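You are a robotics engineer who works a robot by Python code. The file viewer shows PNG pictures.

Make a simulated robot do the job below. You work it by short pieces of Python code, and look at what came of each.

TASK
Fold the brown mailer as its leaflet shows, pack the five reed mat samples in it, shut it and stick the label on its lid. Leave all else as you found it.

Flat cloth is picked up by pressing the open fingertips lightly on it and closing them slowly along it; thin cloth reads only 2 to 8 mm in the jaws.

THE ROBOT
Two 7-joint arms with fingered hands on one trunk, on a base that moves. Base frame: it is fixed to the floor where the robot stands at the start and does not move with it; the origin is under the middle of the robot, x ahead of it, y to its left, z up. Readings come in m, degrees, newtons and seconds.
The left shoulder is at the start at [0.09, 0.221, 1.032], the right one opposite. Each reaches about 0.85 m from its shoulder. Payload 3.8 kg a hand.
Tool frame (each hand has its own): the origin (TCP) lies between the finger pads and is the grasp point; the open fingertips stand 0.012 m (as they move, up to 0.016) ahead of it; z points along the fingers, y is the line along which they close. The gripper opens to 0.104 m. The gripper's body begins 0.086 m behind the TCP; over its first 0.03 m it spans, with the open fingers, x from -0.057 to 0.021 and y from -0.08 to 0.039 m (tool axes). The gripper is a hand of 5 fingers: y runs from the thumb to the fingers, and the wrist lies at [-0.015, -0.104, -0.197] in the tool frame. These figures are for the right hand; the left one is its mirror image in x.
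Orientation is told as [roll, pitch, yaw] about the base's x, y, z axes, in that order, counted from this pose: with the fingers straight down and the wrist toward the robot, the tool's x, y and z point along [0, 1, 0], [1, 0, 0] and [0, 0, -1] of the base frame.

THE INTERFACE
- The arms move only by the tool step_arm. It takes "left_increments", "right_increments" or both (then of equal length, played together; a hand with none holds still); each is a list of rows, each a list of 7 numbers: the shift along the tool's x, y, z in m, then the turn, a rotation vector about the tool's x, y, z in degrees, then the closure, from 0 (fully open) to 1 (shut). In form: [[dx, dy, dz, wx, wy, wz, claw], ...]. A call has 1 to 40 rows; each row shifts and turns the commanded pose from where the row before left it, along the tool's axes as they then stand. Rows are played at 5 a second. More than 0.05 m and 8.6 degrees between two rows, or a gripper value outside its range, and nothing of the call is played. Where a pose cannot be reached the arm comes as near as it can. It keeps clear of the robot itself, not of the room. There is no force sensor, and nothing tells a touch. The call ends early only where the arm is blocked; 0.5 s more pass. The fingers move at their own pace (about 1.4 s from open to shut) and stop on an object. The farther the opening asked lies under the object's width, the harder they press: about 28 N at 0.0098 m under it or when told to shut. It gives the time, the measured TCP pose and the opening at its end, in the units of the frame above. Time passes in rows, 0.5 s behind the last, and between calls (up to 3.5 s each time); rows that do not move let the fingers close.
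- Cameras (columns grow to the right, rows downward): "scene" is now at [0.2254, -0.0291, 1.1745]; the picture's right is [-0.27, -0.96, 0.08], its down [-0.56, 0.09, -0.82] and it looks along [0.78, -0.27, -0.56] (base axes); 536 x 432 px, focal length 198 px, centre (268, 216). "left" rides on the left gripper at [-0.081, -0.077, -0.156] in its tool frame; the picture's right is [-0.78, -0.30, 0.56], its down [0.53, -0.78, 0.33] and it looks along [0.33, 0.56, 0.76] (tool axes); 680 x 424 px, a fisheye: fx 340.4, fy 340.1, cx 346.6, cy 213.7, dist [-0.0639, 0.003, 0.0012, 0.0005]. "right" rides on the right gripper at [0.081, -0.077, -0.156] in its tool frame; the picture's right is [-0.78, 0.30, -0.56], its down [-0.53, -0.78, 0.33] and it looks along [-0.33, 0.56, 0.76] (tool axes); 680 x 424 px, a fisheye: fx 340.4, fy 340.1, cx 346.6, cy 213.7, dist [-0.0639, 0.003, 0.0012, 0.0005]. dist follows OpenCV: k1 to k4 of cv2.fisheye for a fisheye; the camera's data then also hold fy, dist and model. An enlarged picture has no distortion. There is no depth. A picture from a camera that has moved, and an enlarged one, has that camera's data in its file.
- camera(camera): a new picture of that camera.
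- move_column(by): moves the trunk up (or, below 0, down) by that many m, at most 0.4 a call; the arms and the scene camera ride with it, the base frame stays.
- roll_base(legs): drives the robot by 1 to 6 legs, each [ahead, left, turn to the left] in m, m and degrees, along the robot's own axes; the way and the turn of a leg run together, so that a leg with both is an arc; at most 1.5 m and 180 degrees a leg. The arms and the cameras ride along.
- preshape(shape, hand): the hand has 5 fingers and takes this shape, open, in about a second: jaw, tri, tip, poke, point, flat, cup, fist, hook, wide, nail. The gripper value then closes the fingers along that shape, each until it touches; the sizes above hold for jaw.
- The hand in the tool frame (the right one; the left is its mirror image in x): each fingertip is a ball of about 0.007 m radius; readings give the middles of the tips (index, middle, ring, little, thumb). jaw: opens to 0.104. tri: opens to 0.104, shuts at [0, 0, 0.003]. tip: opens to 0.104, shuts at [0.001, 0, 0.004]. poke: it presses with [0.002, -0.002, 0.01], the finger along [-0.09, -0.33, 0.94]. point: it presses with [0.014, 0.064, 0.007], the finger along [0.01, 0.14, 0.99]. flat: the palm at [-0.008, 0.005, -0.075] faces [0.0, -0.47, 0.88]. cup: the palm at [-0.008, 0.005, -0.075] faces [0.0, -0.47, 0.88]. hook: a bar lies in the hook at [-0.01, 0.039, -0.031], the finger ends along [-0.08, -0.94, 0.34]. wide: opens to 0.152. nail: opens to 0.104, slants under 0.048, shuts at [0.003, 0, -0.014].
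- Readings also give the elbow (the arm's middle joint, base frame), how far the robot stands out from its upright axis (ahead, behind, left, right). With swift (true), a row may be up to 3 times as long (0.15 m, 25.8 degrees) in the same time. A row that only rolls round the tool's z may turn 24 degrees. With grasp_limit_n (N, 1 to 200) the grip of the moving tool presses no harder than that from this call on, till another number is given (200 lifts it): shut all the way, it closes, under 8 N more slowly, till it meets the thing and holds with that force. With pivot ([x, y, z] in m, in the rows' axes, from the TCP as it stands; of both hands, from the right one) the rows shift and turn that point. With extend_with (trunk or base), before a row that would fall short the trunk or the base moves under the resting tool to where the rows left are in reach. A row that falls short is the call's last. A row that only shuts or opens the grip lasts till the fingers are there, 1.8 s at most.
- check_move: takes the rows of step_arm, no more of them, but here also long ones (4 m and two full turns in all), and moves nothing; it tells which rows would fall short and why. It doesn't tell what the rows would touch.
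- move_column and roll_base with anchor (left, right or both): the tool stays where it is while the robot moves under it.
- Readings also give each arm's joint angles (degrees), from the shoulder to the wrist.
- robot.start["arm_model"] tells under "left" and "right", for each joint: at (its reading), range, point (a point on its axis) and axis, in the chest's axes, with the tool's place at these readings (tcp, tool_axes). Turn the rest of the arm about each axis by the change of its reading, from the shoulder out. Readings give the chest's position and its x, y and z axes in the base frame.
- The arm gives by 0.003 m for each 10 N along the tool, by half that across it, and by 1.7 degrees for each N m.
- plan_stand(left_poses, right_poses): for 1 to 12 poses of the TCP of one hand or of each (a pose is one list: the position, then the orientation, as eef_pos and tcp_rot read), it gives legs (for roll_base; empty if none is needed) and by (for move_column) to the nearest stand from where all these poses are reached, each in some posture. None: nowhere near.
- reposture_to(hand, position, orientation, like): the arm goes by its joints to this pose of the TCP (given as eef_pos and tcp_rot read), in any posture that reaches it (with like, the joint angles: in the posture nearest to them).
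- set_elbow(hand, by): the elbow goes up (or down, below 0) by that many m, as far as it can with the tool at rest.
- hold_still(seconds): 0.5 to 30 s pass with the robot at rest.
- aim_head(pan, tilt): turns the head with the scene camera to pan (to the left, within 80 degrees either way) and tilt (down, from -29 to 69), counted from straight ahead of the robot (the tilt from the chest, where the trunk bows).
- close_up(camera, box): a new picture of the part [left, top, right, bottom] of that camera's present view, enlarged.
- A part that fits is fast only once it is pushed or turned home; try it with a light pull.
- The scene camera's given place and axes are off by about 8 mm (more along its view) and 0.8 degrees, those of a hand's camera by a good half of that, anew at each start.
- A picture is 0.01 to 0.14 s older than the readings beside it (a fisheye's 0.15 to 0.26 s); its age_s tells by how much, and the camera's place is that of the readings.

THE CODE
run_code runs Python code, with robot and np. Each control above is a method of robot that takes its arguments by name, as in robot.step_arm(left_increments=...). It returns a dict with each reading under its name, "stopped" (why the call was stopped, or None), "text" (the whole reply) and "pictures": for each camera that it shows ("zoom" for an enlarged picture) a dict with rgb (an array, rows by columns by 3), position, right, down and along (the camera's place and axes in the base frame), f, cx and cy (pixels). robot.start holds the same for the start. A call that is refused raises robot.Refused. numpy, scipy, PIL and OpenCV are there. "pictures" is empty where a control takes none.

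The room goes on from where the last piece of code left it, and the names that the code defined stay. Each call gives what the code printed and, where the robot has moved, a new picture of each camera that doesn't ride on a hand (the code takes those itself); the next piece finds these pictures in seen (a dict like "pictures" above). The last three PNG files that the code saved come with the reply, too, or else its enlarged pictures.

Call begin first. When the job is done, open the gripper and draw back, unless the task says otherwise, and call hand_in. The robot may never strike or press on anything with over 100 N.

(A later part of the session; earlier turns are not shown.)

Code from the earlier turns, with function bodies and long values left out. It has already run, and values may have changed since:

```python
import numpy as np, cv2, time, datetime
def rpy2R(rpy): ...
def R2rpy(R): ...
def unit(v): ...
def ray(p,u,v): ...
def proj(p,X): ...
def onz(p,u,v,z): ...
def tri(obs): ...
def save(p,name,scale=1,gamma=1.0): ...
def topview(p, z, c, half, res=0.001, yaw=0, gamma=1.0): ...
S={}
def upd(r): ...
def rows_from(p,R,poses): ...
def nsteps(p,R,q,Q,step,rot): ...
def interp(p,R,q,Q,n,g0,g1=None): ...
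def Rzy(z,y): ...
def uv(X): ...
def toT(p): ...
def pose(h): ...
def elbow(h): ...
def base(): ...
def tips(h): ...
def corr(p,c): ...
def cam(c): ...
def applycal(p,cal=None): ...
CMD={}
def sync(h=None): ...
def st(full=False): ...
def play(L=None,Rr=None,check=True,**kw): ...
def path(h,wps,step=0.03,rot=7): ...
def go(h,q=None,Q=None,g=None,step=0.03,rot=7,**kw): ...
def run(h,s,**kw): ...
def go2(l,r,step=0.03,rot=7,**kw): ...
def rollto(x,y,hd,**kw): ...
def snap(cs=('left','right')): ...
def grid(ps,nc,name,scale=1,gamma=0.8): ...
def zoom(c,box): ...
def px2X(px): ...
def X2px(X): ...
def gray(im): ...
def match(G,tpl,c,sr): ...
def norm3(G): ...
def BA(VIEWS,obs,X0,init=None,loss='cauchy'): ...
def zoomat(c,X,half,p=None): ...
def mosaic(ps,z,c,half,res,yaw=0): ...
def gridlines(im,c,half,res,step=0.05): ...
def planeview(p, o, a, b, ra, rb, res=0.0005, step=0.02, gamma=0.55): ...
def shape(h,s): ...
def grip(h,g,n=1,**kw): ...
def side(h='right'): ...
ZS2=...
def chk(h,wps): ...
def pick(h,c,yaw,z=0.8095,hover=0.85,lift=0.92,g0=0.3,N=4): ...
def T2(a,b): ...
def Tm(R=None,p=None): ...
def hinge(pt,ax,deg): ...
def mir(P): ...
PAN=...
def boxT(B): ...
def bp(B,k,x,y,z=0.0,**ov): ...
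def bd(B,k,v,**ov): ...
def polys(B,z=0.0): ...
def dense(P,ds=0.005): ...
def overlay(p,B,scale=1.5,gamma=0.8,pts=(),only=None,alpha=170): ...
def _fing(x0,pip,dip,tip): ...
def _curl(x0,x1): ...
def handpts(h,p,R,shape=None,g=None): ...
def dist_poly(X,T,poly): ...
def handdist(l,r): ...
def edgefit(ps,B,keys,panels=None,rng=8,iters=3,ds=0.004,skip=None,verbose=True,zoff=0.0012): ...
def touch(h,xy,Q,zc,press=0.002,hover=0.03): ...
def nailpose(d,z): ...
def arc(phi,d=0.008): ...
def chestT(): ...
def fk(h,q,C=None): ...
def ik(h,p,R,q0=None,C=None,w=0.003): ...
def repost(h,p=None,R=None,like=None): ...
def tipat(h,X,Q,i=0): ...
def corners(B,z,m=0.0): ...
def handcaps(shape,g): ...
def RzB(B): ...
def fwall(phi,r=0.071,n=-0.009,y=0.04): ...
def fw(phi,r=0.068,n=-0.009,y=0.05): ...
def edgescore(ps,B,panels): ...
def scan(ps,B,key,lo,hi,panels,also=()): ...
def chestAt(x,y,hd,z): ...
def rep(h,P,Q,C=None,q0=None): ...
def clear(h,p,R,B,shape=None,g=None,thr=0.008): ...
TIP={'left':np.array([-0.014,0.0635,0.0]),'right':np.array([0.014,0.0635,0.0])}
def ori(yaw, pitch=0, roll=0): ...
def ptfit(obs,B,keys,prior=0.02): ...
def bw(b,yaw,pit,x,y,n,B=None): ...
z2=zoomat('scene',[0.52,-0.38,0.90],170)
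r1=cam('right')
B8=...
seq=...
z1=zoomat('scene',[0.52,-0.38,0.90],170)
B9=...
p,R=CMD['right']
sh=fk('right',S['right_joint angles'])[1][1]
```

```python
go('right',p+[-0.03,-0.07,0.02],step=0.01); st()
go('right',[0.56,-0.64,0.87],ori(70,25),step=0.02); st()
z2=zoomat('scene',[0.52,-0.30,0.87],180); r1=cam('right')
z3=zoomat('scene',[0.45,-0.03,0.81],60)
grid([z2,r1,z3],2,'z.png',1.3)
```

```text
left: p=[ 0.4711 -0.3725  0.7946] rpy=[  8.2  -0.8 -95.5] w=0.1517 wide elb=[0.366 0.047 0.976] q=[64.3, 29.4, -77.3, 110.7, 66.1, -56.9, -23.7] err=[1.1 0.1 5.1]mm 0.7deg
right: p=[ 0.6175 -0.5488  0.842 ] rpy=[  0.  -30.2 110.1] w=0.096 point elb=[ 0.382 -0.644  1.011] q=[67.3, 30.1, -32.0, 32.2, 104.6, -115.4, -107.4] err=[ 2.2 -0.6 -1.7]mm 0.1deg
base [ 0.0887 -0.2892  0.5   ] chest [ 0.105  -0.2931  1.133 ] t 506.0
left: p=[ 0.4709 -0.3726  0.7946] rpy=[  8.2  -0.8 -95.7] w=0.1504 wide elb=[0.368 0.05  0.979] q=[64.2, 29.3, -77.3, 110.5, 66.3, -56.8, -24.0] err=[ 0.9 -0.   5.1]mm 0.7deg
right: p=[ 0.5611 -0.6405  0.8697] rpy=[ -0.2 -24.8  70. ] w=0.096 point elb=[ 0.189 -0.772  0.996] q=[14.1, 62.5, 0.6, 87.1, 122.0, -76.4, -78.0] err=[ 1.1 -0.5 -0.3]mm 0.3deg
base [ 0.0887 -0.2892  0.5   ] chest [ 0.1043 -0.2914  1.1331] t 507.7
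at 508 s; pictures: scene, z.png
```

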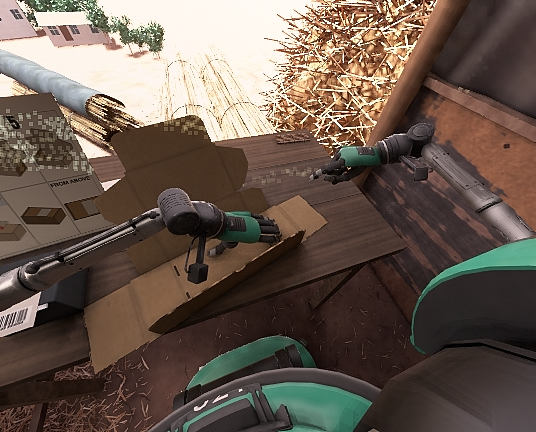

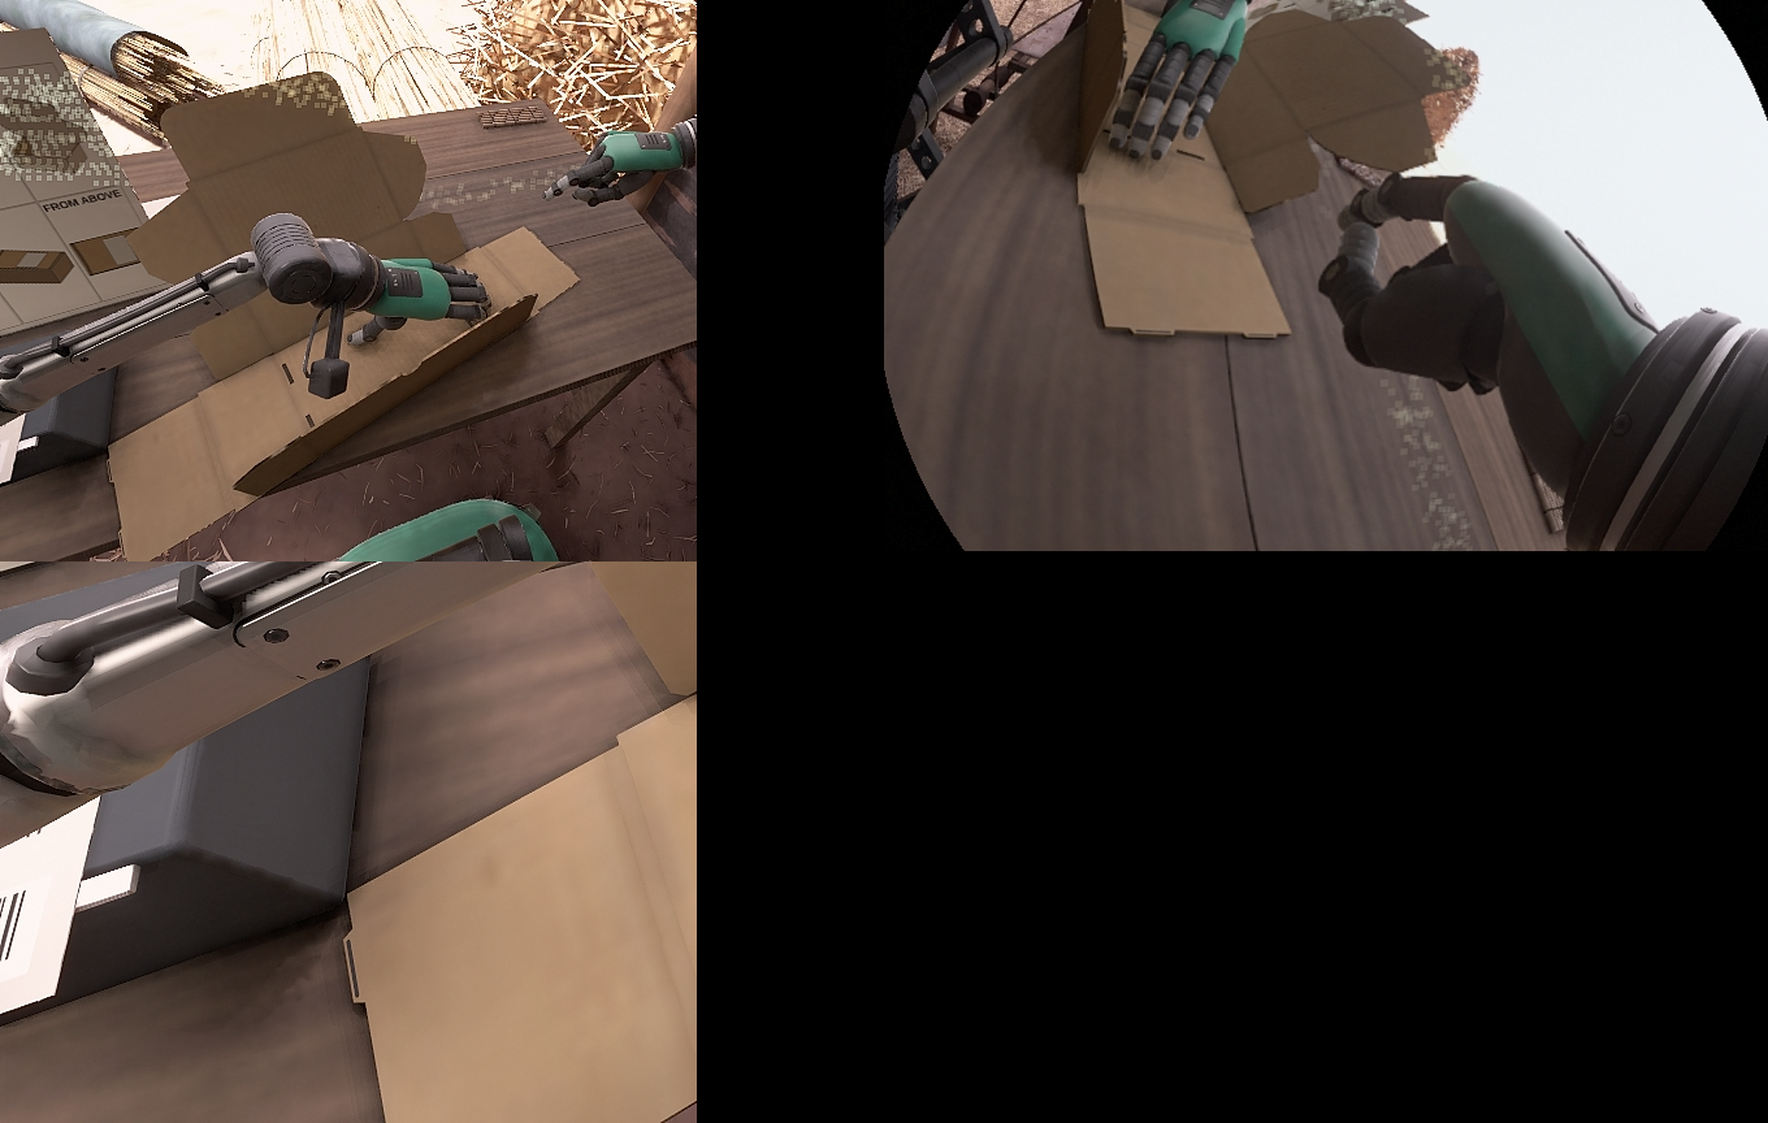

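```python
k=1.3
print('disp corner now',onz(z3,341/k,(905-561.6)/k,0.80), 'before',onz(ZS2[1],*proj(ZS2[1],[0.428,-0.027,0.805]),0.80))
obs=[(z2,'efl',-0.134,0.177,(234/k,489/k)),(z2,'efr',-0.134,-0.177,(538/k,295/k)),(z2,'ir',-0.063,-0.286,(580/k,281/k)),(z2,'ir',0.063,-0.286,(525/k,227/k)),(z2,'wr',0.253,-0.178,(416/k,137/k)),(z2,'il',0.063,0.286,(108/k,444/k)),(z2,'sl',0.0705,0.199,(198/k,393/k)),(z2,'base',0.0365,0.109,(288/k,373/k)),(z2,'wl',0.253,0.178,(127/k,238/k)),
(r1,'ir',0.063,-0.286,((1291-884)/k,334/k)),(r1,'ir',-0.063,-0.286,((1104-884)/k,327/k)),(r1,'ebr',0.134,-0.177,((1319-884)/k,187/k)),(r1,'wr',0.253,-0.178,((1438-884)/k,160/k))]
B10=ptfit(obs,{**B9,'yaw':18,'b':42},['x','y','yaw','b','lid','ebr','wr','f'])
B10=edgefit([z2,r1],B10,['x','y','yaw','f','b','lid','wr','ebr','tuck'],['f','efr','efl','sr','ir','sl','il','ebr','wr','wl','tuck'])
a=topview(z3,0.80,(0.45,-0.03),(0.08,0.08),0.0004); b=topview(ZS2[1],0.80,(0.45,-0.03),(0.08,0.08),0.0004)
grid([overlay(z2,B10,1.3),overlay(r1,B10,1.3),np.hstack([a,b])],2,'z.png',1,1)
```

```text
disp corner now [ 0.4327 -0.0253  0.8   ] before [ 0.4306 -0.0261  0.8   ]
ptfit {'x': 0.4573, 'y': -0.3211, 'yaw': 16.5, 'b': 39.6, 'lid': 8.1, 'ebr': 6.8, 'wr': -7.7, 'f': 86.4} [-1.3  0.1  0.3  0.4 -0.6 -0.9 -1.5 -0.1 -0.9 -0.2  1.4  0.5  0.2 -1.  -0.3 -0.5  0.7 -0.5 -1.2 -0.2  0.2  1.4 -0.8  0.  -1.1 -0.8]
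fit {'x': 0.457, 'y': -0.3211, 'yaw': 16.6, 'f': 89.2, 'b': 42.7, 'lid': 3.6, 'wr': -10.4, 'ebr': 0.8, 'tuck': 0.0} inl 0.84 957
at 508 s; pictures: z.png
```

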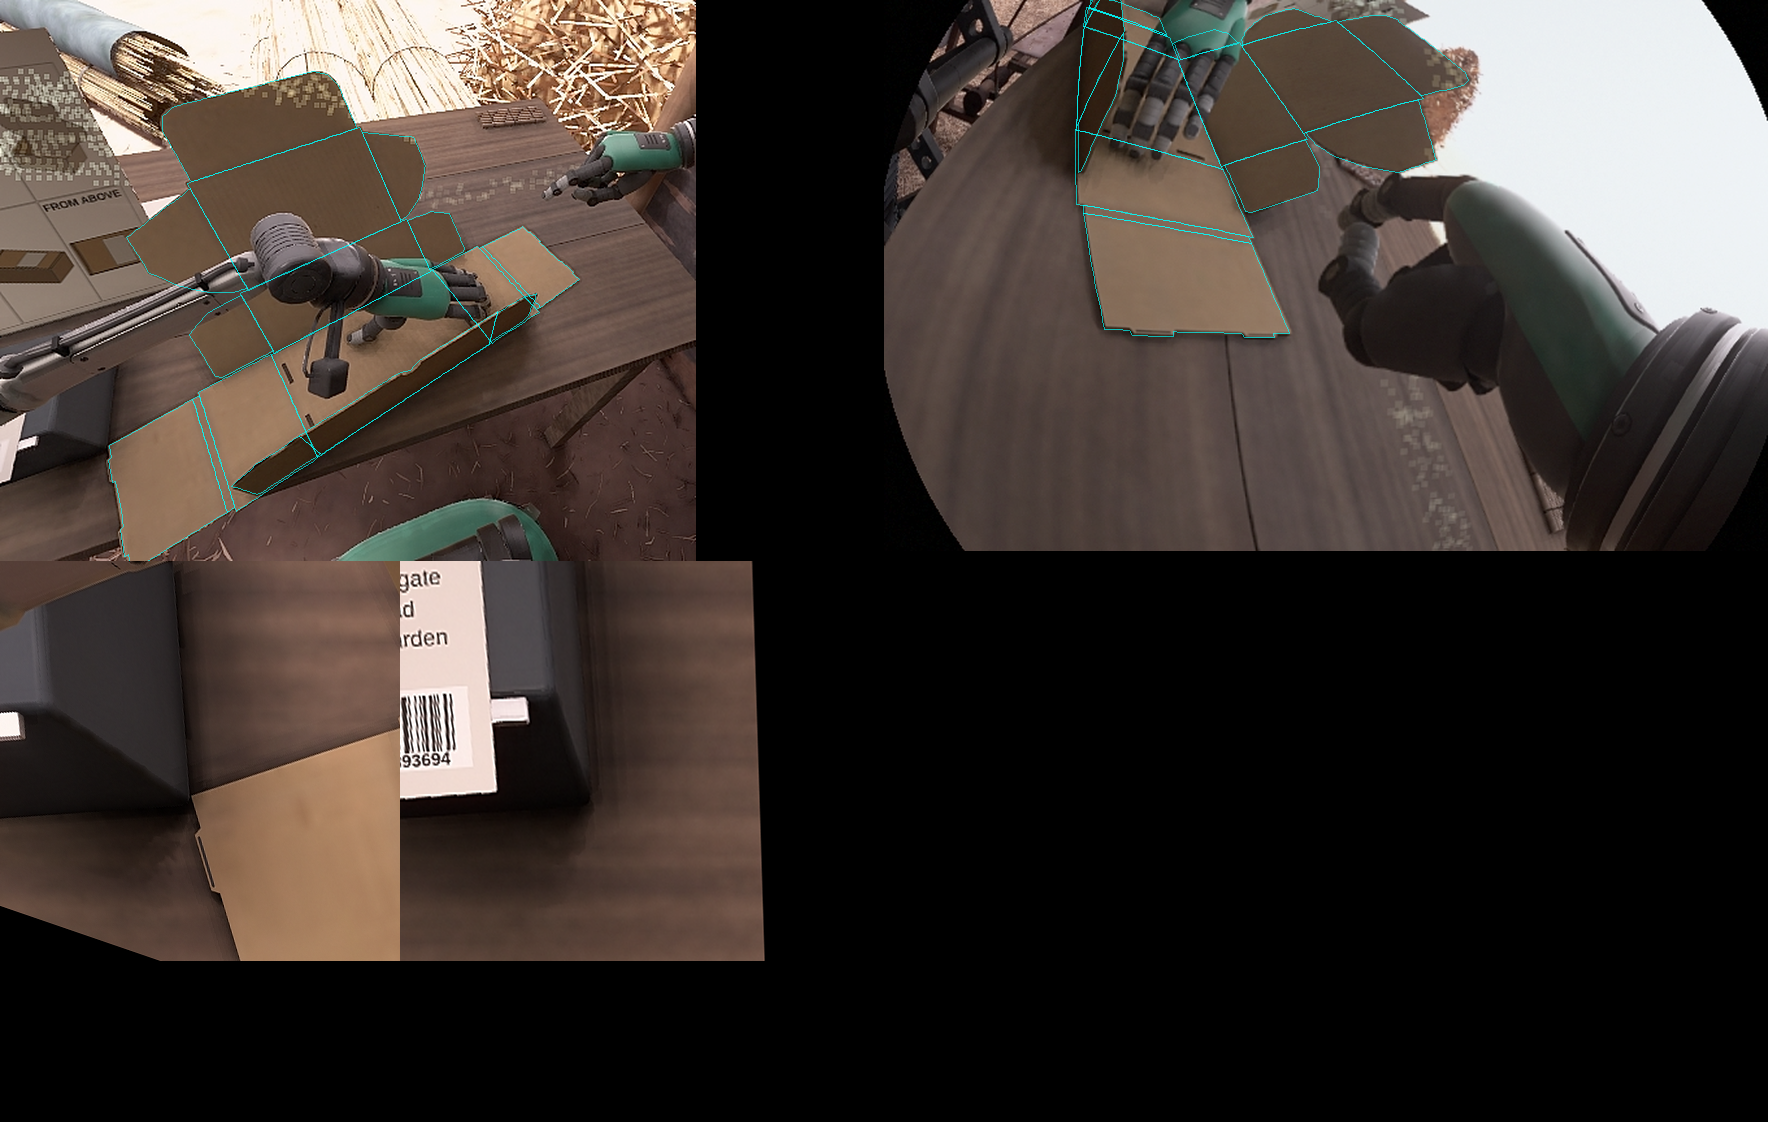

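```python
BX={**B10,'ebr':0,'wr':-5}
go('left',CMD['left'][0]+[0,0,0.02],step=0.008); sync('left')
go('left',CMD['left'][0]+[-0.01,0.03,0.12],step=0.02)
shape('left','jaw'); sync('left')
go('right',[0.54,-0.72,0.93],ori(60,20))
rollto(0.04,-0.29,0)
Ql=ori(BX['yaw'],0,-25); P=bp(BX,'f',-0.128,0.0)
print(clear('left',P,Ql,BX,'jaw',0.55),clear('left',P+[0,0,0.08],Ql,BX,'jaw',0.55))
go('left',P+[0,0,0.08],Ql,0.55); sync('left')
z2=zoomat('scene',[0.50,-0.36,0.87],170)
BX=edgefit([z2],BX,['x','y','yaw'],['f','efr','efl','sr','ir','sl','il','ebr','wr','wl','tuck']); P=bp(BX,'f',-0.128,0.0)
go('left',P,Ql,step=0.015); st()
grip('left',1.0,grasp_limit_n=20); upd(robot.hold_still(seconds=0.5))
Bt={**BX,'x':0.47,'y':-0.44,'yaw':-28}
go('left',P+[0.0,-0.03,0.003],ori(BX['yaw']-5,0,-25),step=0.006,rot=2)
go('left',bp(Bt,'f',-0.128,0.0)+[0,0,0.003],ori(-28,0,-25),step=0.008,rot=3); st()
z2=zoomat('scene',[0.52,-0.45,0.87],170); save(overlay(z2,Bt,2),'z.png')
```

```text
{} {}
fit {'x': 0.4564, 'y': -0.3202, 'yaw': 16.6} inl 0.81 454
left: p=[ 0.3876 -0.3411  0.8592] rpy=[-25.1   0.   16.4] w=0.0465 jaw elb=[0.278 0.033 0.922] q=[50.2, 26.1, -76.7, 137.8, 5.7, -102.9, 108.1] err=[-1.4 -0.8 -0.8]mm 0.2deg
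right: p=[ 0.4956 -0.7206  0.9282] rpy=[ -0.1 -19.7  60. ] w=0.096 point elb=[ 0.105 -0.793  1.032] q=[-2.3, 70.0, 23.4, 88.5, 122.8, -78.2, -70.0] err=[-0.2 -0.9  0. ]mm 0.1deg
base [ 0.0413 -0.2942  0.3   ] chest [ 0.0568 -0.2931  1.1326] t 519.7
left: p=[ 0.4085 -0.4076  0.865 ] rpy=[-24.9   0.  -27.8] w=0.0 jaw elb=[0.313 0.044 0.967] q=[61.5, 28.6, -73.0, 123.8, 39.2, -66.6, 68.0] err=[ 0.5 -0.6  2. ]mm 0.2deg
right: p=[ 0.4956 -0.7206  0.9281] rpy=[ -0.1 -19.7  60. ] w=0.096 point elb=[ 0.108 -0.791  1.036] q=[-2.3, 70.0, 23.2, 88.5, 122.8, -78.2, -70.1] err=[-0.2 -0.9 -0.1]mm 0.1deg
base [ 0.0413 -0.2942  0.3   ] chest [ 0.0575 -0.2935  1.1326] t 527.1
at 527 s; pictures: scene, z.png
```

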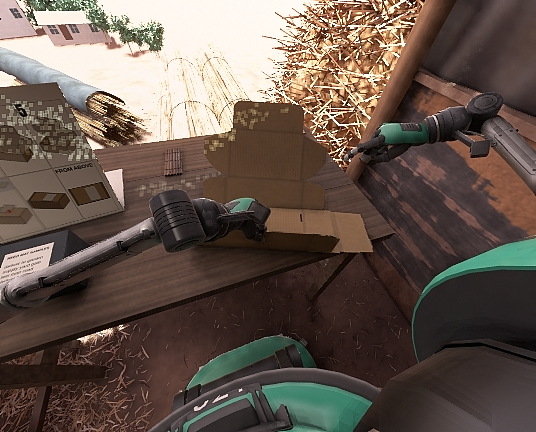

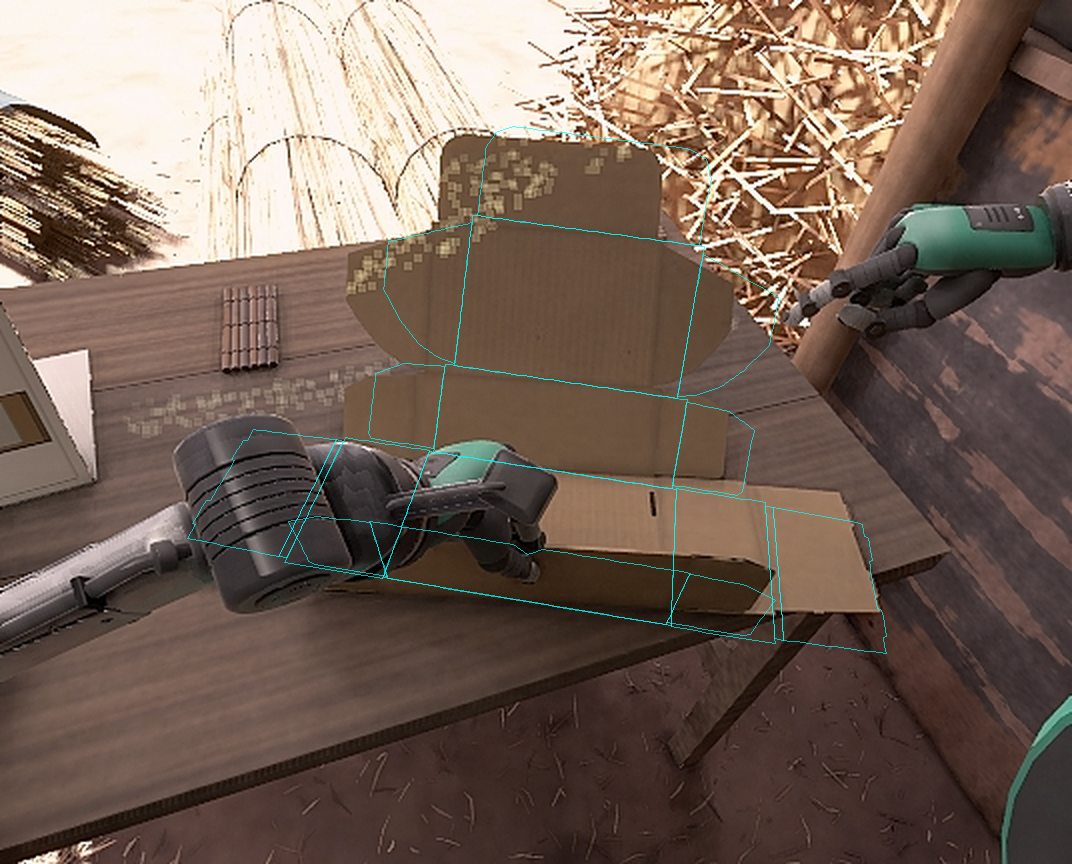

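```python
go('left',CMD['left'][0]+[-0.005,-0.005,-0.004],step=0.003)
grip('left',0.6); go('left',CMD['left'][0]+[0,0,0.07],step=0.02); go('left',[0.46,-0.16,0.96],ori(-70,0,0),0.15)
z2=zoomat('scene',[0.52,-0.45,0.87],160); r1=cam('right'); l1=cam('left')
B={**Bt,'yaw':-21,'x':0.468,'y':-0.437}
ALL=['f','efr','efl','sr','ir','sl','il','ebr','ebl','wr','wl','tuck']
for rng in(16,10): B=edgefit([z2],B,['x','y','yaw','b'],ALL,rng=rng)
BX=edgefit([z2,l1,r1],B,['x','y','yaw','f','b','lid','wr','wl','ebr','ebl','tuck'],ALL,rng=7)
grid([overlay(z2,BX,1.3),overlay(r1,BX,1.2),overlay(l1,BX,1.2)],2,'z.png',1,1)
for ry in(-50,-60,-75):
  for x,y in[(-0.015,0.235),(-0.01,0.24)]:
    Q=ori(BX['yaw']+ry); P=bp(BX,'base',x,y); P[2]=0.8145
    print(ry,x,y,[clear('left',P,Q,{**BX,'b':b,'lid':l},'jaw',0.15,0.015) for b,l in[(110,22),(136,22)]])
```

```text
fit {'x': 0.467, 'y': -0.4372, 'yaw': -21.2, 'b': 42.3} inl 0.74 582
fit {'x': 0.4671, 'y': -0.4372, 'yaw': -21.2, 'b': 42.2} inl 0.81 567
fit {'x': 0.4673, 'y': -0.438, 'yaw': -21.0, 'f': 88.4, 'b': 43.3, 'lid': 0.6, 'wr': -6.4, 'wl': -0.0, 'ebr': 0.6, 'ebl': 0.3, 'tuck': 0.9} inl 0.8 1388
-50 -0.015 0.235 [{'sl': (1, (11, 51, 4)), 'tl': (1, (11, 51, 4)), 'il': (1, (11, 51, 4)), 'table': (4, (11, 51, 4))}, {'ebl': (12, (10, 58, -25)), 'sl': (1, (11, 51, 4)), 'tl': (1, (11, 51, 4)), 'il': (1, (11, 51, 4)), 'table': (4, (11, 51, 4))}]
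-50 -0.01 0.24 [{'sl': (1, (-6, 51, 3)), 'tl': (1, (11, 51, 4)), 'il': (1, (11, 51, 4)), 'table': (4, (11, 51, 4))}, {'sl': (1, (-6, 51, 3)), 'tl': (1, (11, 51, 4)), 'il': (1, (11, 51, 4)), 'table': (4, (11, 51, 4))}]
-60 -0.015 0.235 [{'sl': (1, (11, 51, 4)), 'tl': (1, (11, 51, 4)), 'il': (2, (0, -52, 3)), 'table': (4, (11, 51, 4)), 'leaflet': (13, (15, -104, -197))}, {'ebl': (4, (10, 58, -32)), 'sl': (1, (11, 51, 4)), 'tl': (1, (11, 51, 4)), 'il': (2, (0, -52, 3)), 'table': (4, (11, 51, 4)), 'leaflet': (13, (15, -104, -197))}]
-60 -0.01 0.24 [{'sl': (1, (11, 51, 4)), 'tl': (1, (11, 51, 4)), 'il': (2, (0, -52, 3)), 'table': (4, (11, 51, 4)), 'leaflet': (6, (15, -104, -197))}, {'ebl': (9, (10, 58, -32)), 'sl': (1, (11, 51, 4)), 'tl': (1, (11, 51, 4)), 'il': (2, (0, -52, 3)), 'table': (4, (11, 51, 4)), 'leaflet': (6, (15, -104, -197))}]
-75 -0.015 0.235 [{'sl': (1, (11, 51, 4)), 'tl': (5, (11, 51, 4)), 'il': (2, (0, -52, 3)), 'table': (4, (11, 51, 4)), 'leaflet': (-10, (15, -104, -197))}, {'ebl': (4, (28, 54, -26)), 'sl': (1, (11, 51, 4)), 'tl': (5, (11, 51, 4)), 'il': (2, (0, -52, 3)), 'table': (4, (11, 51, 4)), 'leaflet': (-10, (15, -104, -197))}]
-75 -0.01 0.24 [{'sl': (1, (11, 51, 4)), 'tl': (2, (11, 51, 4)), 'il': (2, (0, -52, 3)), 'table': (4, (11, 51, 4)), 'leaflet': (-17, (15, -104, -197))}, {'ebl': (3, (10, 58, -32)), 'sl': (1, (11, 51, 4)), 'tl': (2, (11, 51, 4)), 'il': (2, (0, -52, 3)), 'table': (4, (11, 51, 4)), 'leaflet': (-17, (15, -104, -197))}]
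at 533 s; pictures: scene, z.png
```

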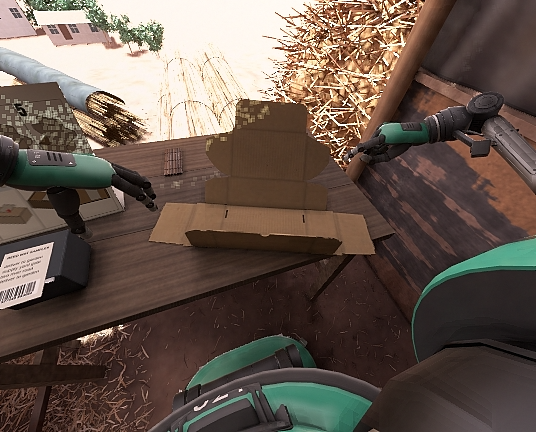

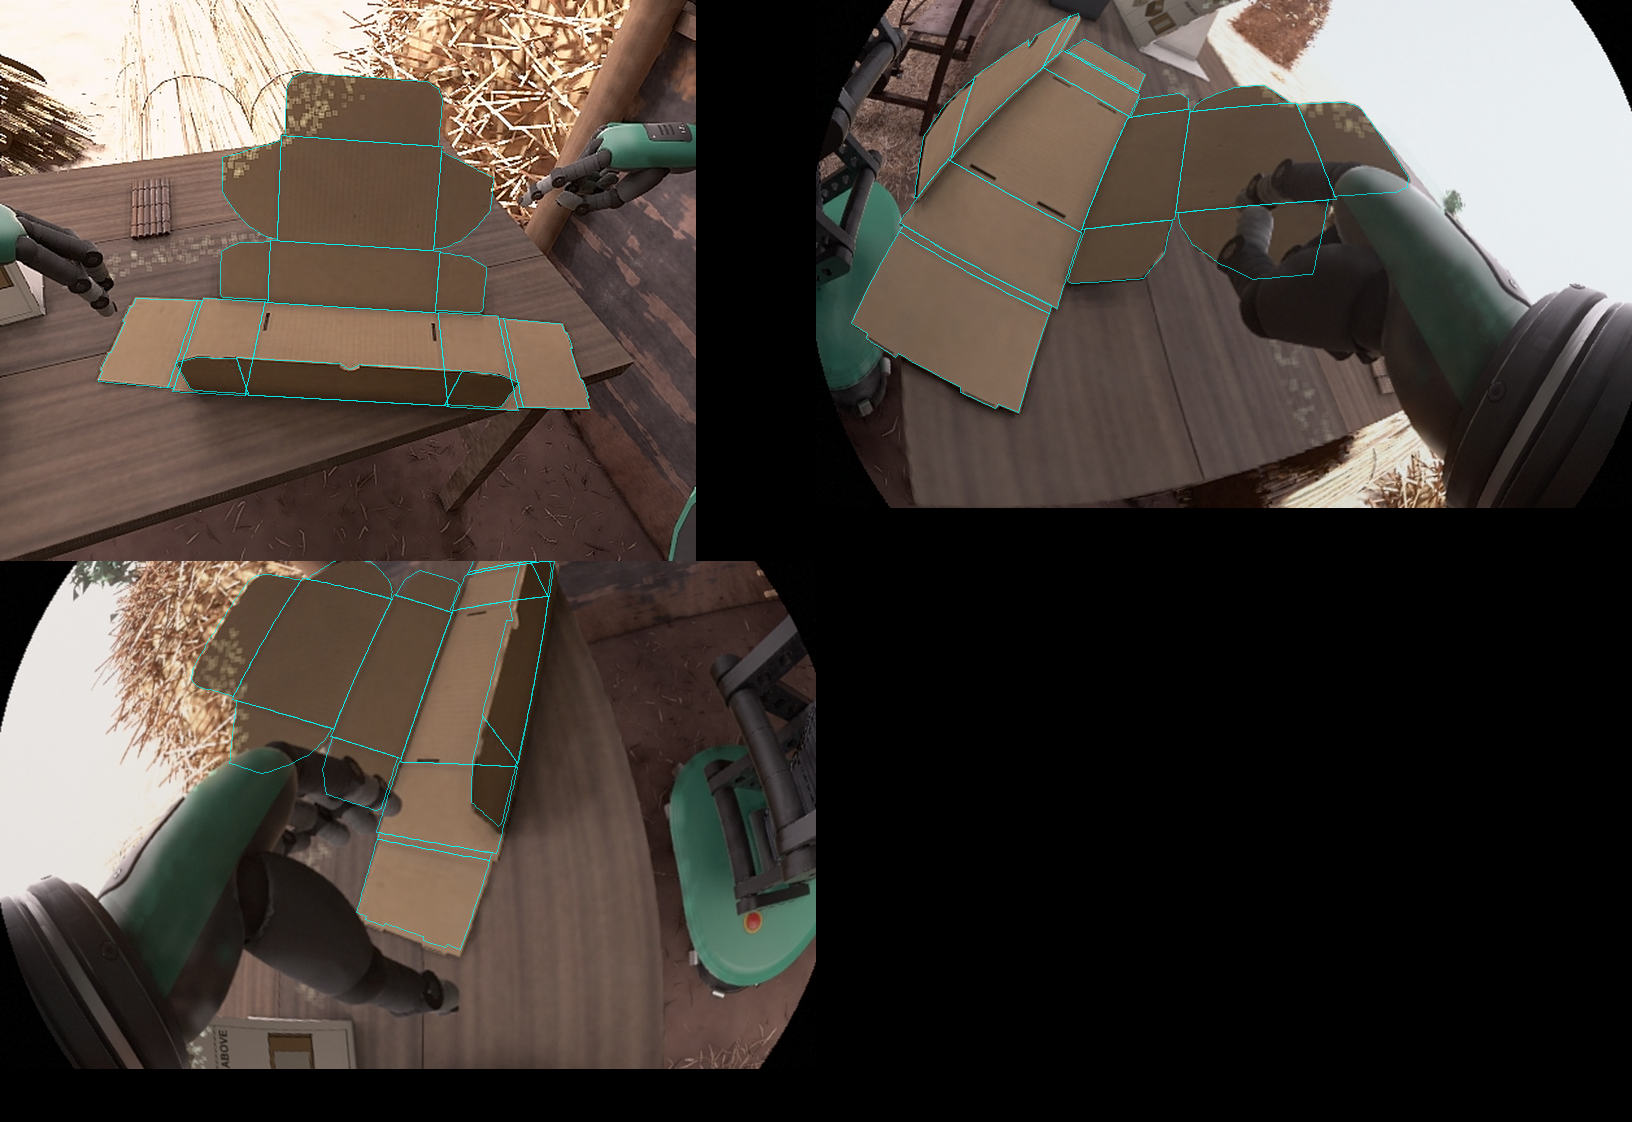

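```python
go('left',[0.42,-0.16,0.96])
rollto(0.09,-0.295,0)
def lidpush(b,B,xl=0.21,y=-0.065,n=-0.009,el=18,b0=43):
    l=el*np.clip((b-b0)/45,0,1); Bq={**B,'b':b,'lid':l}
    Q=ori(B['yaw']+np.interp(b,[43,90,135],[112,110,100]),np.interp(b,[43,80,135],[48,35,25]),np.interp(b,[43,80,120],[-25,-10,0]))
    return bp(Bq,'lid',xl,y,n)-Q@TIP['right'],Q,Bq
q=S['right_joint angles']
for b,y,n in[(43,-0.20,-0.025),(43,-0.065,-0.025),(43,-0.065,-0.009),(60,-0.065,-0.009),(80,-0.065,-0.009),(100,-0.065,-0.009),(120,-0.065,-0.009),(135,-0.065,-0.009)]:
    P,Q,Bq=lidpush(b,BX,y=y,n=n); q=rep('right',P,Q,q0=q); print('    ',b,clear('right',P,Q,Bq,'point',0))
```

```text
right [ 0.605 -0.735  0.842] [  71   50  -76   15  164 -115 -143] ERR 0.022 elb [ 0.34 -0.72  1.03] wr [ 0.56 -0.93  0.92]
     43 {}
right [ 0.654 -0.609  0.842] [  71   35  -54   11  144 -111 -138] ERR 0.004 elb [ 0.38 -0.66  1.02] wr [ 0.64 -0.82  0.9 ]
     43 {'lid': (3, (13, 57, -41)), 'wr': (3, (8, 28, -80))}
right [ 0.644 -0.605  0.854] [  64   40  -40   26  137 -108 -131]  0.0 elb [ 0.35 -0.69  1.  ] wr [ 0.64 -0.82  0.91]
     43 {'lid': (-9, (14, 63, -21)), 'wr': (-13, (8, 28, -80))}
right [ 0.603 -0.597  0.887] [  42   52  -21   64  134  -95 -109]  0.0 elb [ 0.27 -0.74  0.98] wr [ 0.59 -0.81  0.96]
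     60 {'lid': (-6, (13, 57, -41)), 'wr': (-5, (12, 53, -46))}
right [ 0.546 -0.582  0.908] [ 23  58  -5  88 130 -88 -91]  0.0 elb [ 0.21 -0.76  0.98] wr [ 0.54 -0.78  1.01]
     80 {'lid': (0, (14, 64, 0))}
right [ 0.491 -0.567  0.906] [  3  57  13 104 125 -85 -80]  0.0 elb [ 0.16 -0.76  0.97] wr [ 0.49 -0.76  1.02]
     100 {'lid': (0, (14, 64, 0))}
right [ 0.442 -0.553  0.889] [-13  53  25 116 120 -82 -72]  0.0 elb [ 0.11 -0.76  0.96] wr [ 0.43 -0.74  1.01]
     120 {'lid': (0, (14, 64, 0)), 'wr': (7, (19, 16, -33))}
right [ 0.413 -0.545  0.867] [-23  47  31 124 114 -80 -71]  0.0 elb [ 0.07 -0.74  0.95] wr [ 0.39 -0.72  1.  ]
     135 {'lid': (0, (14, 64, 0)), 'wr': (7, (19, 16, -33))}
at 536 s; pictures: scene
```

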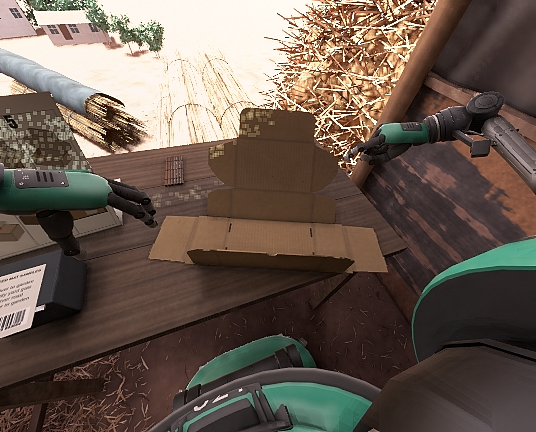

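```python
go2(([0.46,-0.16,1.0],),([0.53,-0.72,0.98],))
upd(robot.move_column(by=-0.06)); sync(); st()
def mind(h,P,Q,B,panels,shape='point',g=0):
    X,r,Pt=handpts(h,P,Q,shape,g); T=boxT(B)
    return min((dist_poly(X,T[k],PAN[k][3])-r-0.001).min() for k in panels)
res=[]
for ry in(95,105):
  for pit in(40,50,58):
    for roll in(-40,-20,0,20):
        Q=ori(BX['yaw']+ry,pit,roll); X=bp(BX,'lid',0.205,-0.07,-0.03); P=X-Q@TIP['right']
        Xs,r,_=handpts('right',P,Q,'point',0); T=boxT(BX); n=((Xs-T['lid'][:3,3])@T['lid'][:3,2]+r); yy=(Xs-T['lid'][:3,3])@T['lid'][:3,1]; xx=(Xs-T['lid'][:3,3])@T['lid'][:3,0]
        m=(yy+r>-0.185)
        q,e1,e2=ik('right',P,Q,S['right_joint angles'])
        print(ry,pit,roll,'protrusion',round((n[m].max()+0.03)*1000),'table',round(((Xs[:,2]-r).min()-0.8)*1000),np.round(q).astype(int),round(e1,3))
```

```text
left: p=[ 0.4602 -0.161   0.9411] rpy=[ -0.   -0.2 -69.9] w=0.0896 jaw elb=[0.283 0.188 0.982] q=[59.4, 64.8, -25.0, 137.4, 98.7, -81.3, -6.1] err=[0. 0. 0.]mm 0.0deg
right: p=[ 0.5302 -0.7194  0.92  ] rpy=[ -0.3 -20.   60. ] w=0.096 point elb=[ 0.201 -0.76   0.9  ] q=[16.5, 53.2, 36.8, 96.4, 105.4, -100.0, -55.0] err=[0. 0. 0.]mm 0.0deg
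base [ 0.0876 -0.2947  0.6   ] chest [ 0.1304 -0.2941  1.0672] t 537.9
95 40 -40 protrusion 47 table 23 [  26   38   18   86  111  -87 -111] 0.0
95 40 -20 protrusion 42 table 50 [ 29  42  13  80 114 -89 -94] 0.0
95 40 0 protrusion 33 table 52 [ 33  45   6  75 117 -92 -78] 0.0
95 40 20 protrusion 21 table 36 [ 37  46   0  69 121 -95 -63] 0.0
95 50 -40 protrusion 33 table -10 [  32   38   14   73  118  -93 -119] 0.0
95 50 -20 protrusion 29 table 13 [  33   39   11   71  120  -93 -101] 0.0
95 50 0 protrusion 22 table 17 [ 33  39   9  69 121 -94 -83] 0.0
95 50 20 protrusion 15 table 7 [ 32  40   8  69 122 -94 -65] 0.0
95 58 -40 protrusion 23 table -37 [  38   37    8   62  124  -99 -124] 0.0
95 58 -20 protrusion 21 table -19 [  37   36    9   62  124  -97 -106] 0.0
95 58 0 protrusion 18 table -19 [ 33  35  10  65 124 -96 -87] 0.0
95 58 20 protrusion 13 table -27 [ 29  35  13  68 123 -94 -67] 0.0
105 40 -40 protrusion 37 table 23 [  37   43    6   73  118  -94 -118] 0.0
105 40 -20 protrusion 32 table 50 [  42   46   -2   67  120  -96 -102] 0.0
105 40 0 protrusion 24 table 52 [  48   47  -10   61  123 -100  -86] 0.0
105 40 20 protrusion 14 table 36 [  53   48  -19   54  126 -103  -71] 0.0
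105 50 -40 protrusion 24 table -10 [  45   42   -2   59  125 -101 -125] 0.0
105 50 -20 protrusion 22 table 13 [  47   43   -6   56  126 -102 -108] 0.0
105 50 0 protrusion 17 table 17 [  47   43   -8   54  127 -102  -90] 0.0
105 50 20 protrusion 11 table 7 [  47   44  -10   53  128 -103  -72] 0.0
105 58 -40 protrusion 18 table -37 [  54   40  -11   45  131 -108 -132] 0.0
105 58 -20 protrusion 16 table -19 [  52   40  -10   45  131 -107 -113] 0.0
105 58 0 protrusion 13 table -19 [  48   40   -7   48  131 -105  -93] 0.0
105 58 20 protrusion 10 table -27 [  43   39   -3   52  130 -103  -73] 0.0
at 538 s; pictures: scene
```

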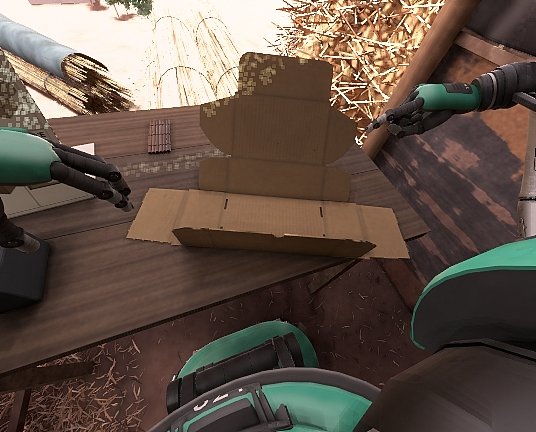

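```python
upd(robot.set_elbow(hand='right',by=0.06)); sync()
upd(robot.aim_head(pan=-22,tilt=35))
z2=zoomat('scene',[0.52,-0.45,0.87],185)
BX=edgefit([z2],BX,['x','y','yaw'],ALL)
Ql=ori(BX['yaw']-50); Pl=bp(BX,'base',-0.012,0.236)
touch('left',Pl,Ql,0.8150,0.006)
def lidpush(b,B,xl=0.208,y=-0.07,n=-0.009,el=18,b0=43):
    l=el*np.clip((b-b0)/45,0,1); Bq={**B,'b':b,'lid':l}
    Q=ori(B['yaw']+np.interp(b,[43,90,135],[107,107,100]),np.interp(b,[43,80,135],[42,35,25]),np.interp(b,[43,80,120],[20,5,0]))
    return bp(Bq,'lid',xl,y,n)-Q@TIP['right'],Q,Bq
Pa,Q,Bq=lidpush(43,BX,y=-0.205,n=-0.028); Pb,_,_=lidpush(43,BX,n=-0.028)
s=path('right',[(Pa+[0,-0.01,0.03],Q),(Pa,),(Pb,None,None,0.015)])
print([clear('right',a,b,BX,'point',0) for a,b,_ in s])
run('right',s); sync('right'); st()
run('right',[lidpush(43,BX,n=-0.018)[:2]+(0,)]+[lidpush(b,BX)[:2]+(0,) for b in np.arange(43,100.1,3)]); st()
z2=zoomat('scene',[0.48,-0.43,0.90],200); r1=cam('right'); l1=cam('left')
B={**BX,'b':100,'lid':18}
grid([overlay(z2,B,1.3),overlay(r1,B,1.2),overlay(l1,B,1.2)],2,'z.png',1,1)
```

```text
fit {'x': 0.4676, 'y': -0.4373, 'yaw': -21.2} inl 0.78 552
touch [ 0.5418 -0.2133  0.8134] cmd z 0.809
[{}, {}, {}, {}, {}, {}, {}, {}, {}, {}, {}, {'wr': (7, (13, 57, -41))}, {}, {}, {}, {}, {}]
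CHECK: right hand would fall short: row 6 (row 6: joint 6 at its end (1 is at the shoulder); short by 0.01 m and 5.0 degrees; another posture of the arm reaches the last pose; with extend_with the robot looks for a place from which the rows are in reach)
right fingertips at the last pose, as now bent (base frame): [[0.831, -0.135, 0.876], [0.893, -0.202, 0.862], [0.909, -0.2, 0.859], [0.92, -0.196, 0.859], [0.848, -0.173, 0.875]]
Traceback (most recent call last):
  File "code86", line 15, in <module>
    run('right',s); sync('right'); st()
    ~~~^^^^^^^^^^^
RuntimeError: not reachable
at 544 s; pictures: scene, 810_zoom.png
```

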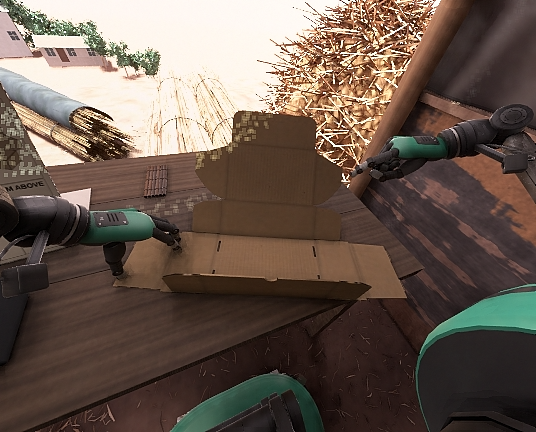

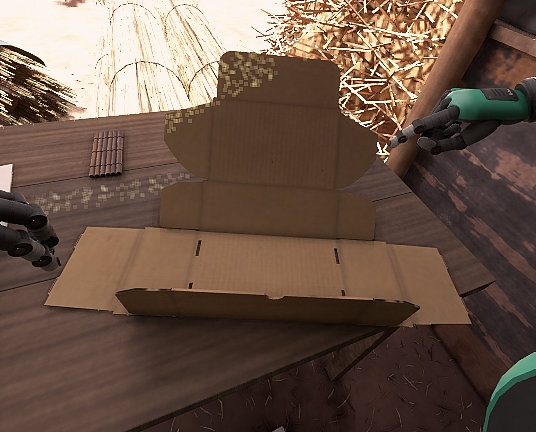

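```python
Pb,Q,_=lidpush(43,BX,n=-0.028)
Qa=ori(BX['yaw']+88,42,20); Pa=bp(BX,'lid',0.208,-0.205,-0.035)-Qa@TIP['right']
Qm=ori(BX['yaw']+95,42,20); Pm=bp(BX,'lid',0.208,-0.14,-0.034)-Qm@TIP['right']
s=path('right',[(Pa+[0,-0.01,0.03],Qa),(Pa,),(Pm,Qm,None,0.015),(Pb,Q,None,0.015)])
print([clear('right',a,b,BX,'point',0) for a,b,_ in s])
run('right',s); sync('right'); st()
run('right',[lidpush(43,BX,n=-0.018)[:2]+(0,)]+[lidpush(b,BX)[:2]+(0,) for b in np.arange(43,100.1,3)]); st()
z2=zoomat('scene',[0.48,-0.43,0.90],200); r1=cam('right'); l1=cam('left')
B={**BX,'b':100,'lid':18}
grid([overlay(z2,B,1.3),overlay(r1,B,1.2),overlay(l1,B,1.2)],2,'z.png',1,1)
```

```text
[{}, {}, {}, {}, {}, {}, {}, {}, {}, {}, {}, {'wr': (7, (12, 53, -46))}, {}, {}, {}, {}, {}]
left: p=[ 0.5421 -0.2134  0.8138] rpy=[  0.6  -0.3 -71.2] w=0.0863 jaw elb=[0.321 0.135 0.914] q=[55.6, 48.4, -43.8, 120.9, 75.6, -73.0, -16.0] err=[ 0.2 -0.5  4.8]mm 0.7deg
right: p=[ 0.6129 -0.6189  0.8293] rpy=[ 26.3 -39.2  68.8] w=0.096 point elb=[ 0.331 -0.718  0.919] q=[55.6, 46.4, -20.3, 49.8, 127.1, -105.6, -72.9] err=[0. 0. 0.]mm 0.0deg
base [ 0.0875 -0.2948  0.6   ] chest [ 0.1299 -0.294   1.0666] t 547.5
left: p=[ 0.5419 -0.2139  0.8138] rpy=[  0.6  -0.5 -71.4] w=0.0876 jaw elb=[0.32  0.132 0.914] q=[55.3, 48.4, -43.9, 120.8, 75.7, -72.7, -16.4] err=[-0.  -1.   4.8]mm 0.8deg
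right: p=[ 0.4852 -0.5701  0.9032] rpy=[  2.9 -31.2  82.4] w=0.096 point elb=[ 0.167 -0.779  0.935] q=[-0.8, 63.1, 25.7, 110.7, 133.2, -84.3, -66.9] err=[1.5 0.9 0.4]mm 0.3deg
base [ 0.0875 -0.2948  0.6   ] chest [ 0.1281 -0.2944  1.0678] t 552.7
at 553 s; pictures: scene, z.png
```

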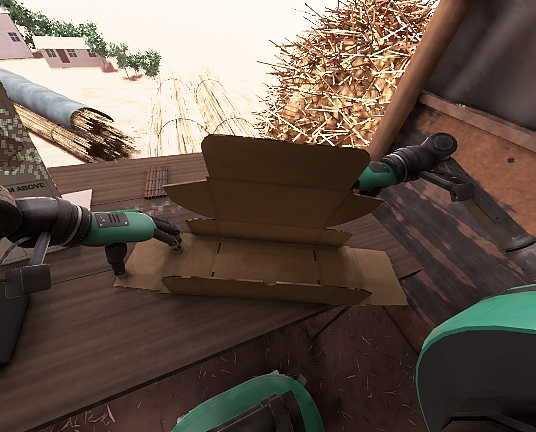

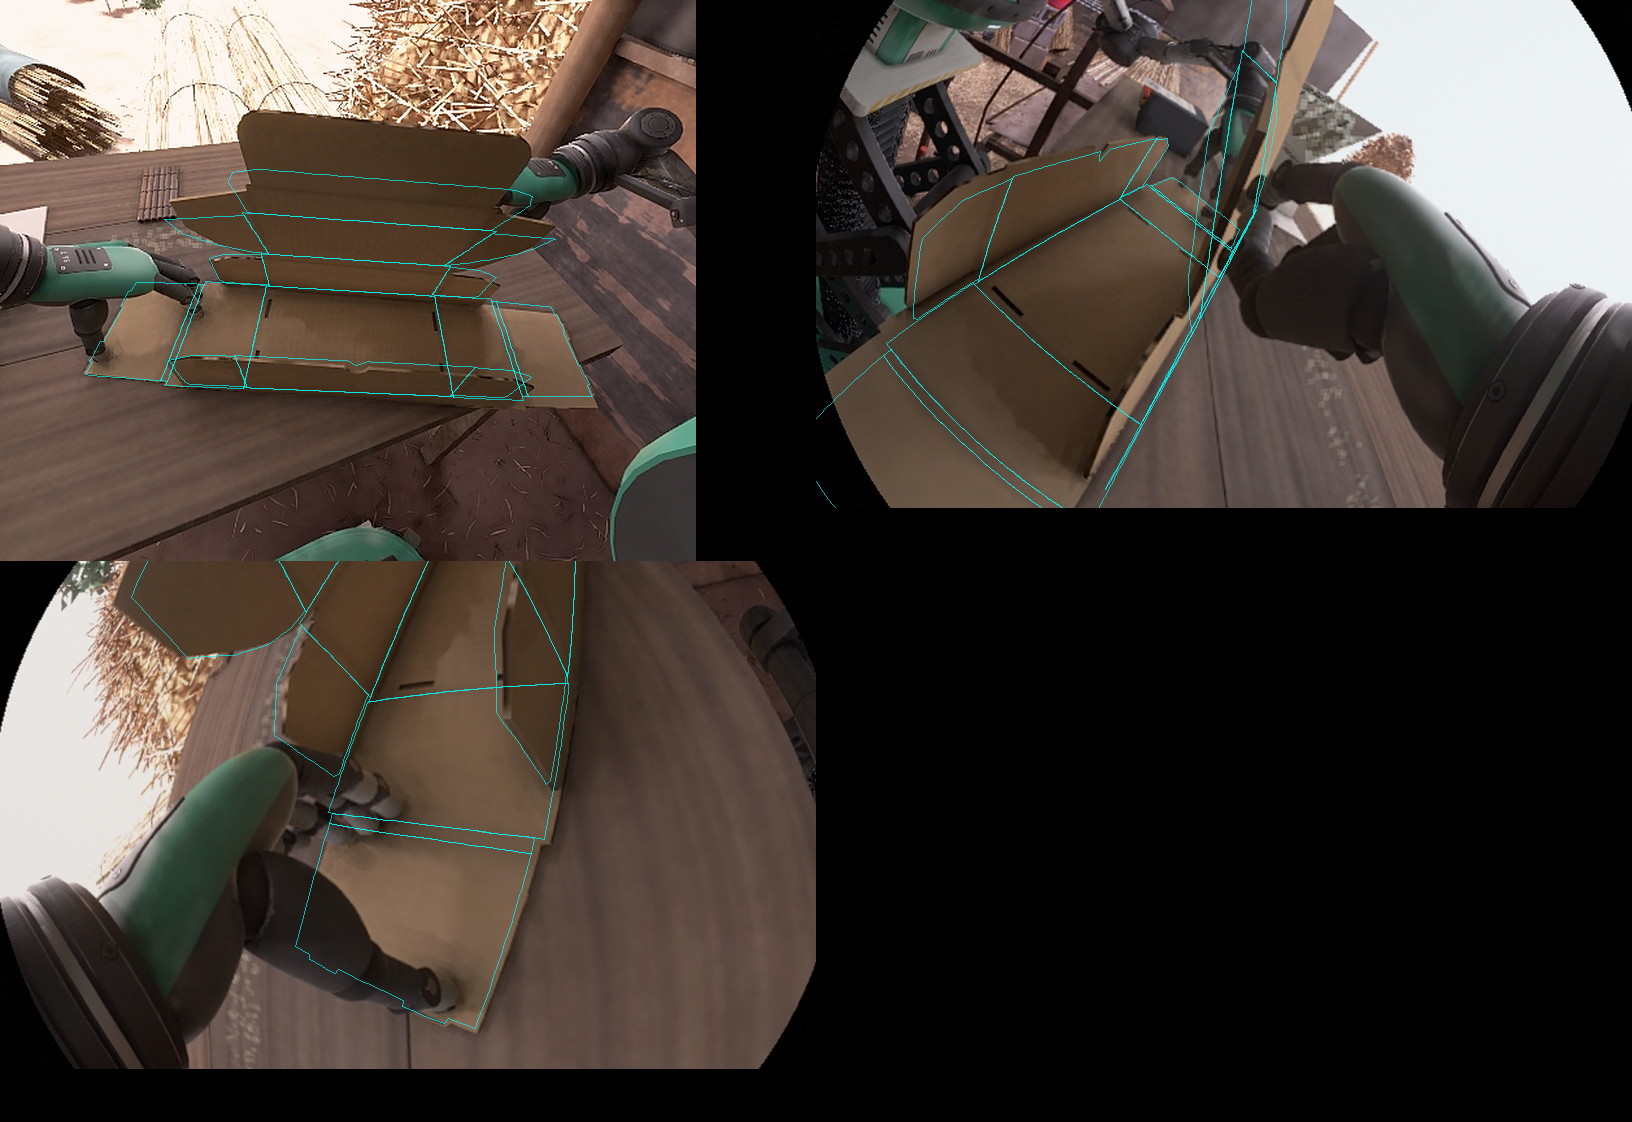

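```python
B={**BX,'b':104,'lid':6,'yaw':-22.5,'x':0.462,'wr':0}
for rng in(14,9,6): B=edgefit([z2,r1,l1],B,['x','y','yaw','b','lid','tuck','wr','wl','ebr','ebl','f'],ALL,rng=rng)
print((np.linalg.inv(boxT(B)['lid'])@[*tips('right')[0],1])[:3])
grid([overlay(z2,B,1.3),overlay(r1,B,1.2),overlay(l1,B,1.2)],2,'z.png',1,1)
```

```text
fit {'x': 0.4605, 'y': -0.4347, 'yaw': -22.4, 'b': 101.8, 'lid': 8.3, 'tuck': 2.6, 'wr': -4.7, 'wl': -5.7, 'ebr': 0.9, 'ebl': -1.1, 'f': 89.6} inl 0.53 1015
fit {'x': 0.4604, 'y': -0.4348, 'yaw': -22.4, 'b': 101.8, 'lid': 8.4, 'tuck': 2.6, 'wr': -4.7, 'wl': -5.5, 'ebr': 0.9, 'ebl': -1.2, 'f': 89.8} inl 0.62 887
fit {'x': 0.4605, 'y': -0.4347, 'yaw': -22.4, 'b': 101.8, 'lid': 8.3, 'tuck': 2.7, 'wr': -4.6, 'wl': -5.2, 'ebr': 0.8, 'ebl': -1.3, 'f': 89.8} inl 0.74 794
[ 0.2053 -0.0676 -0.0127]
at 553 s; pictures: z.png
```

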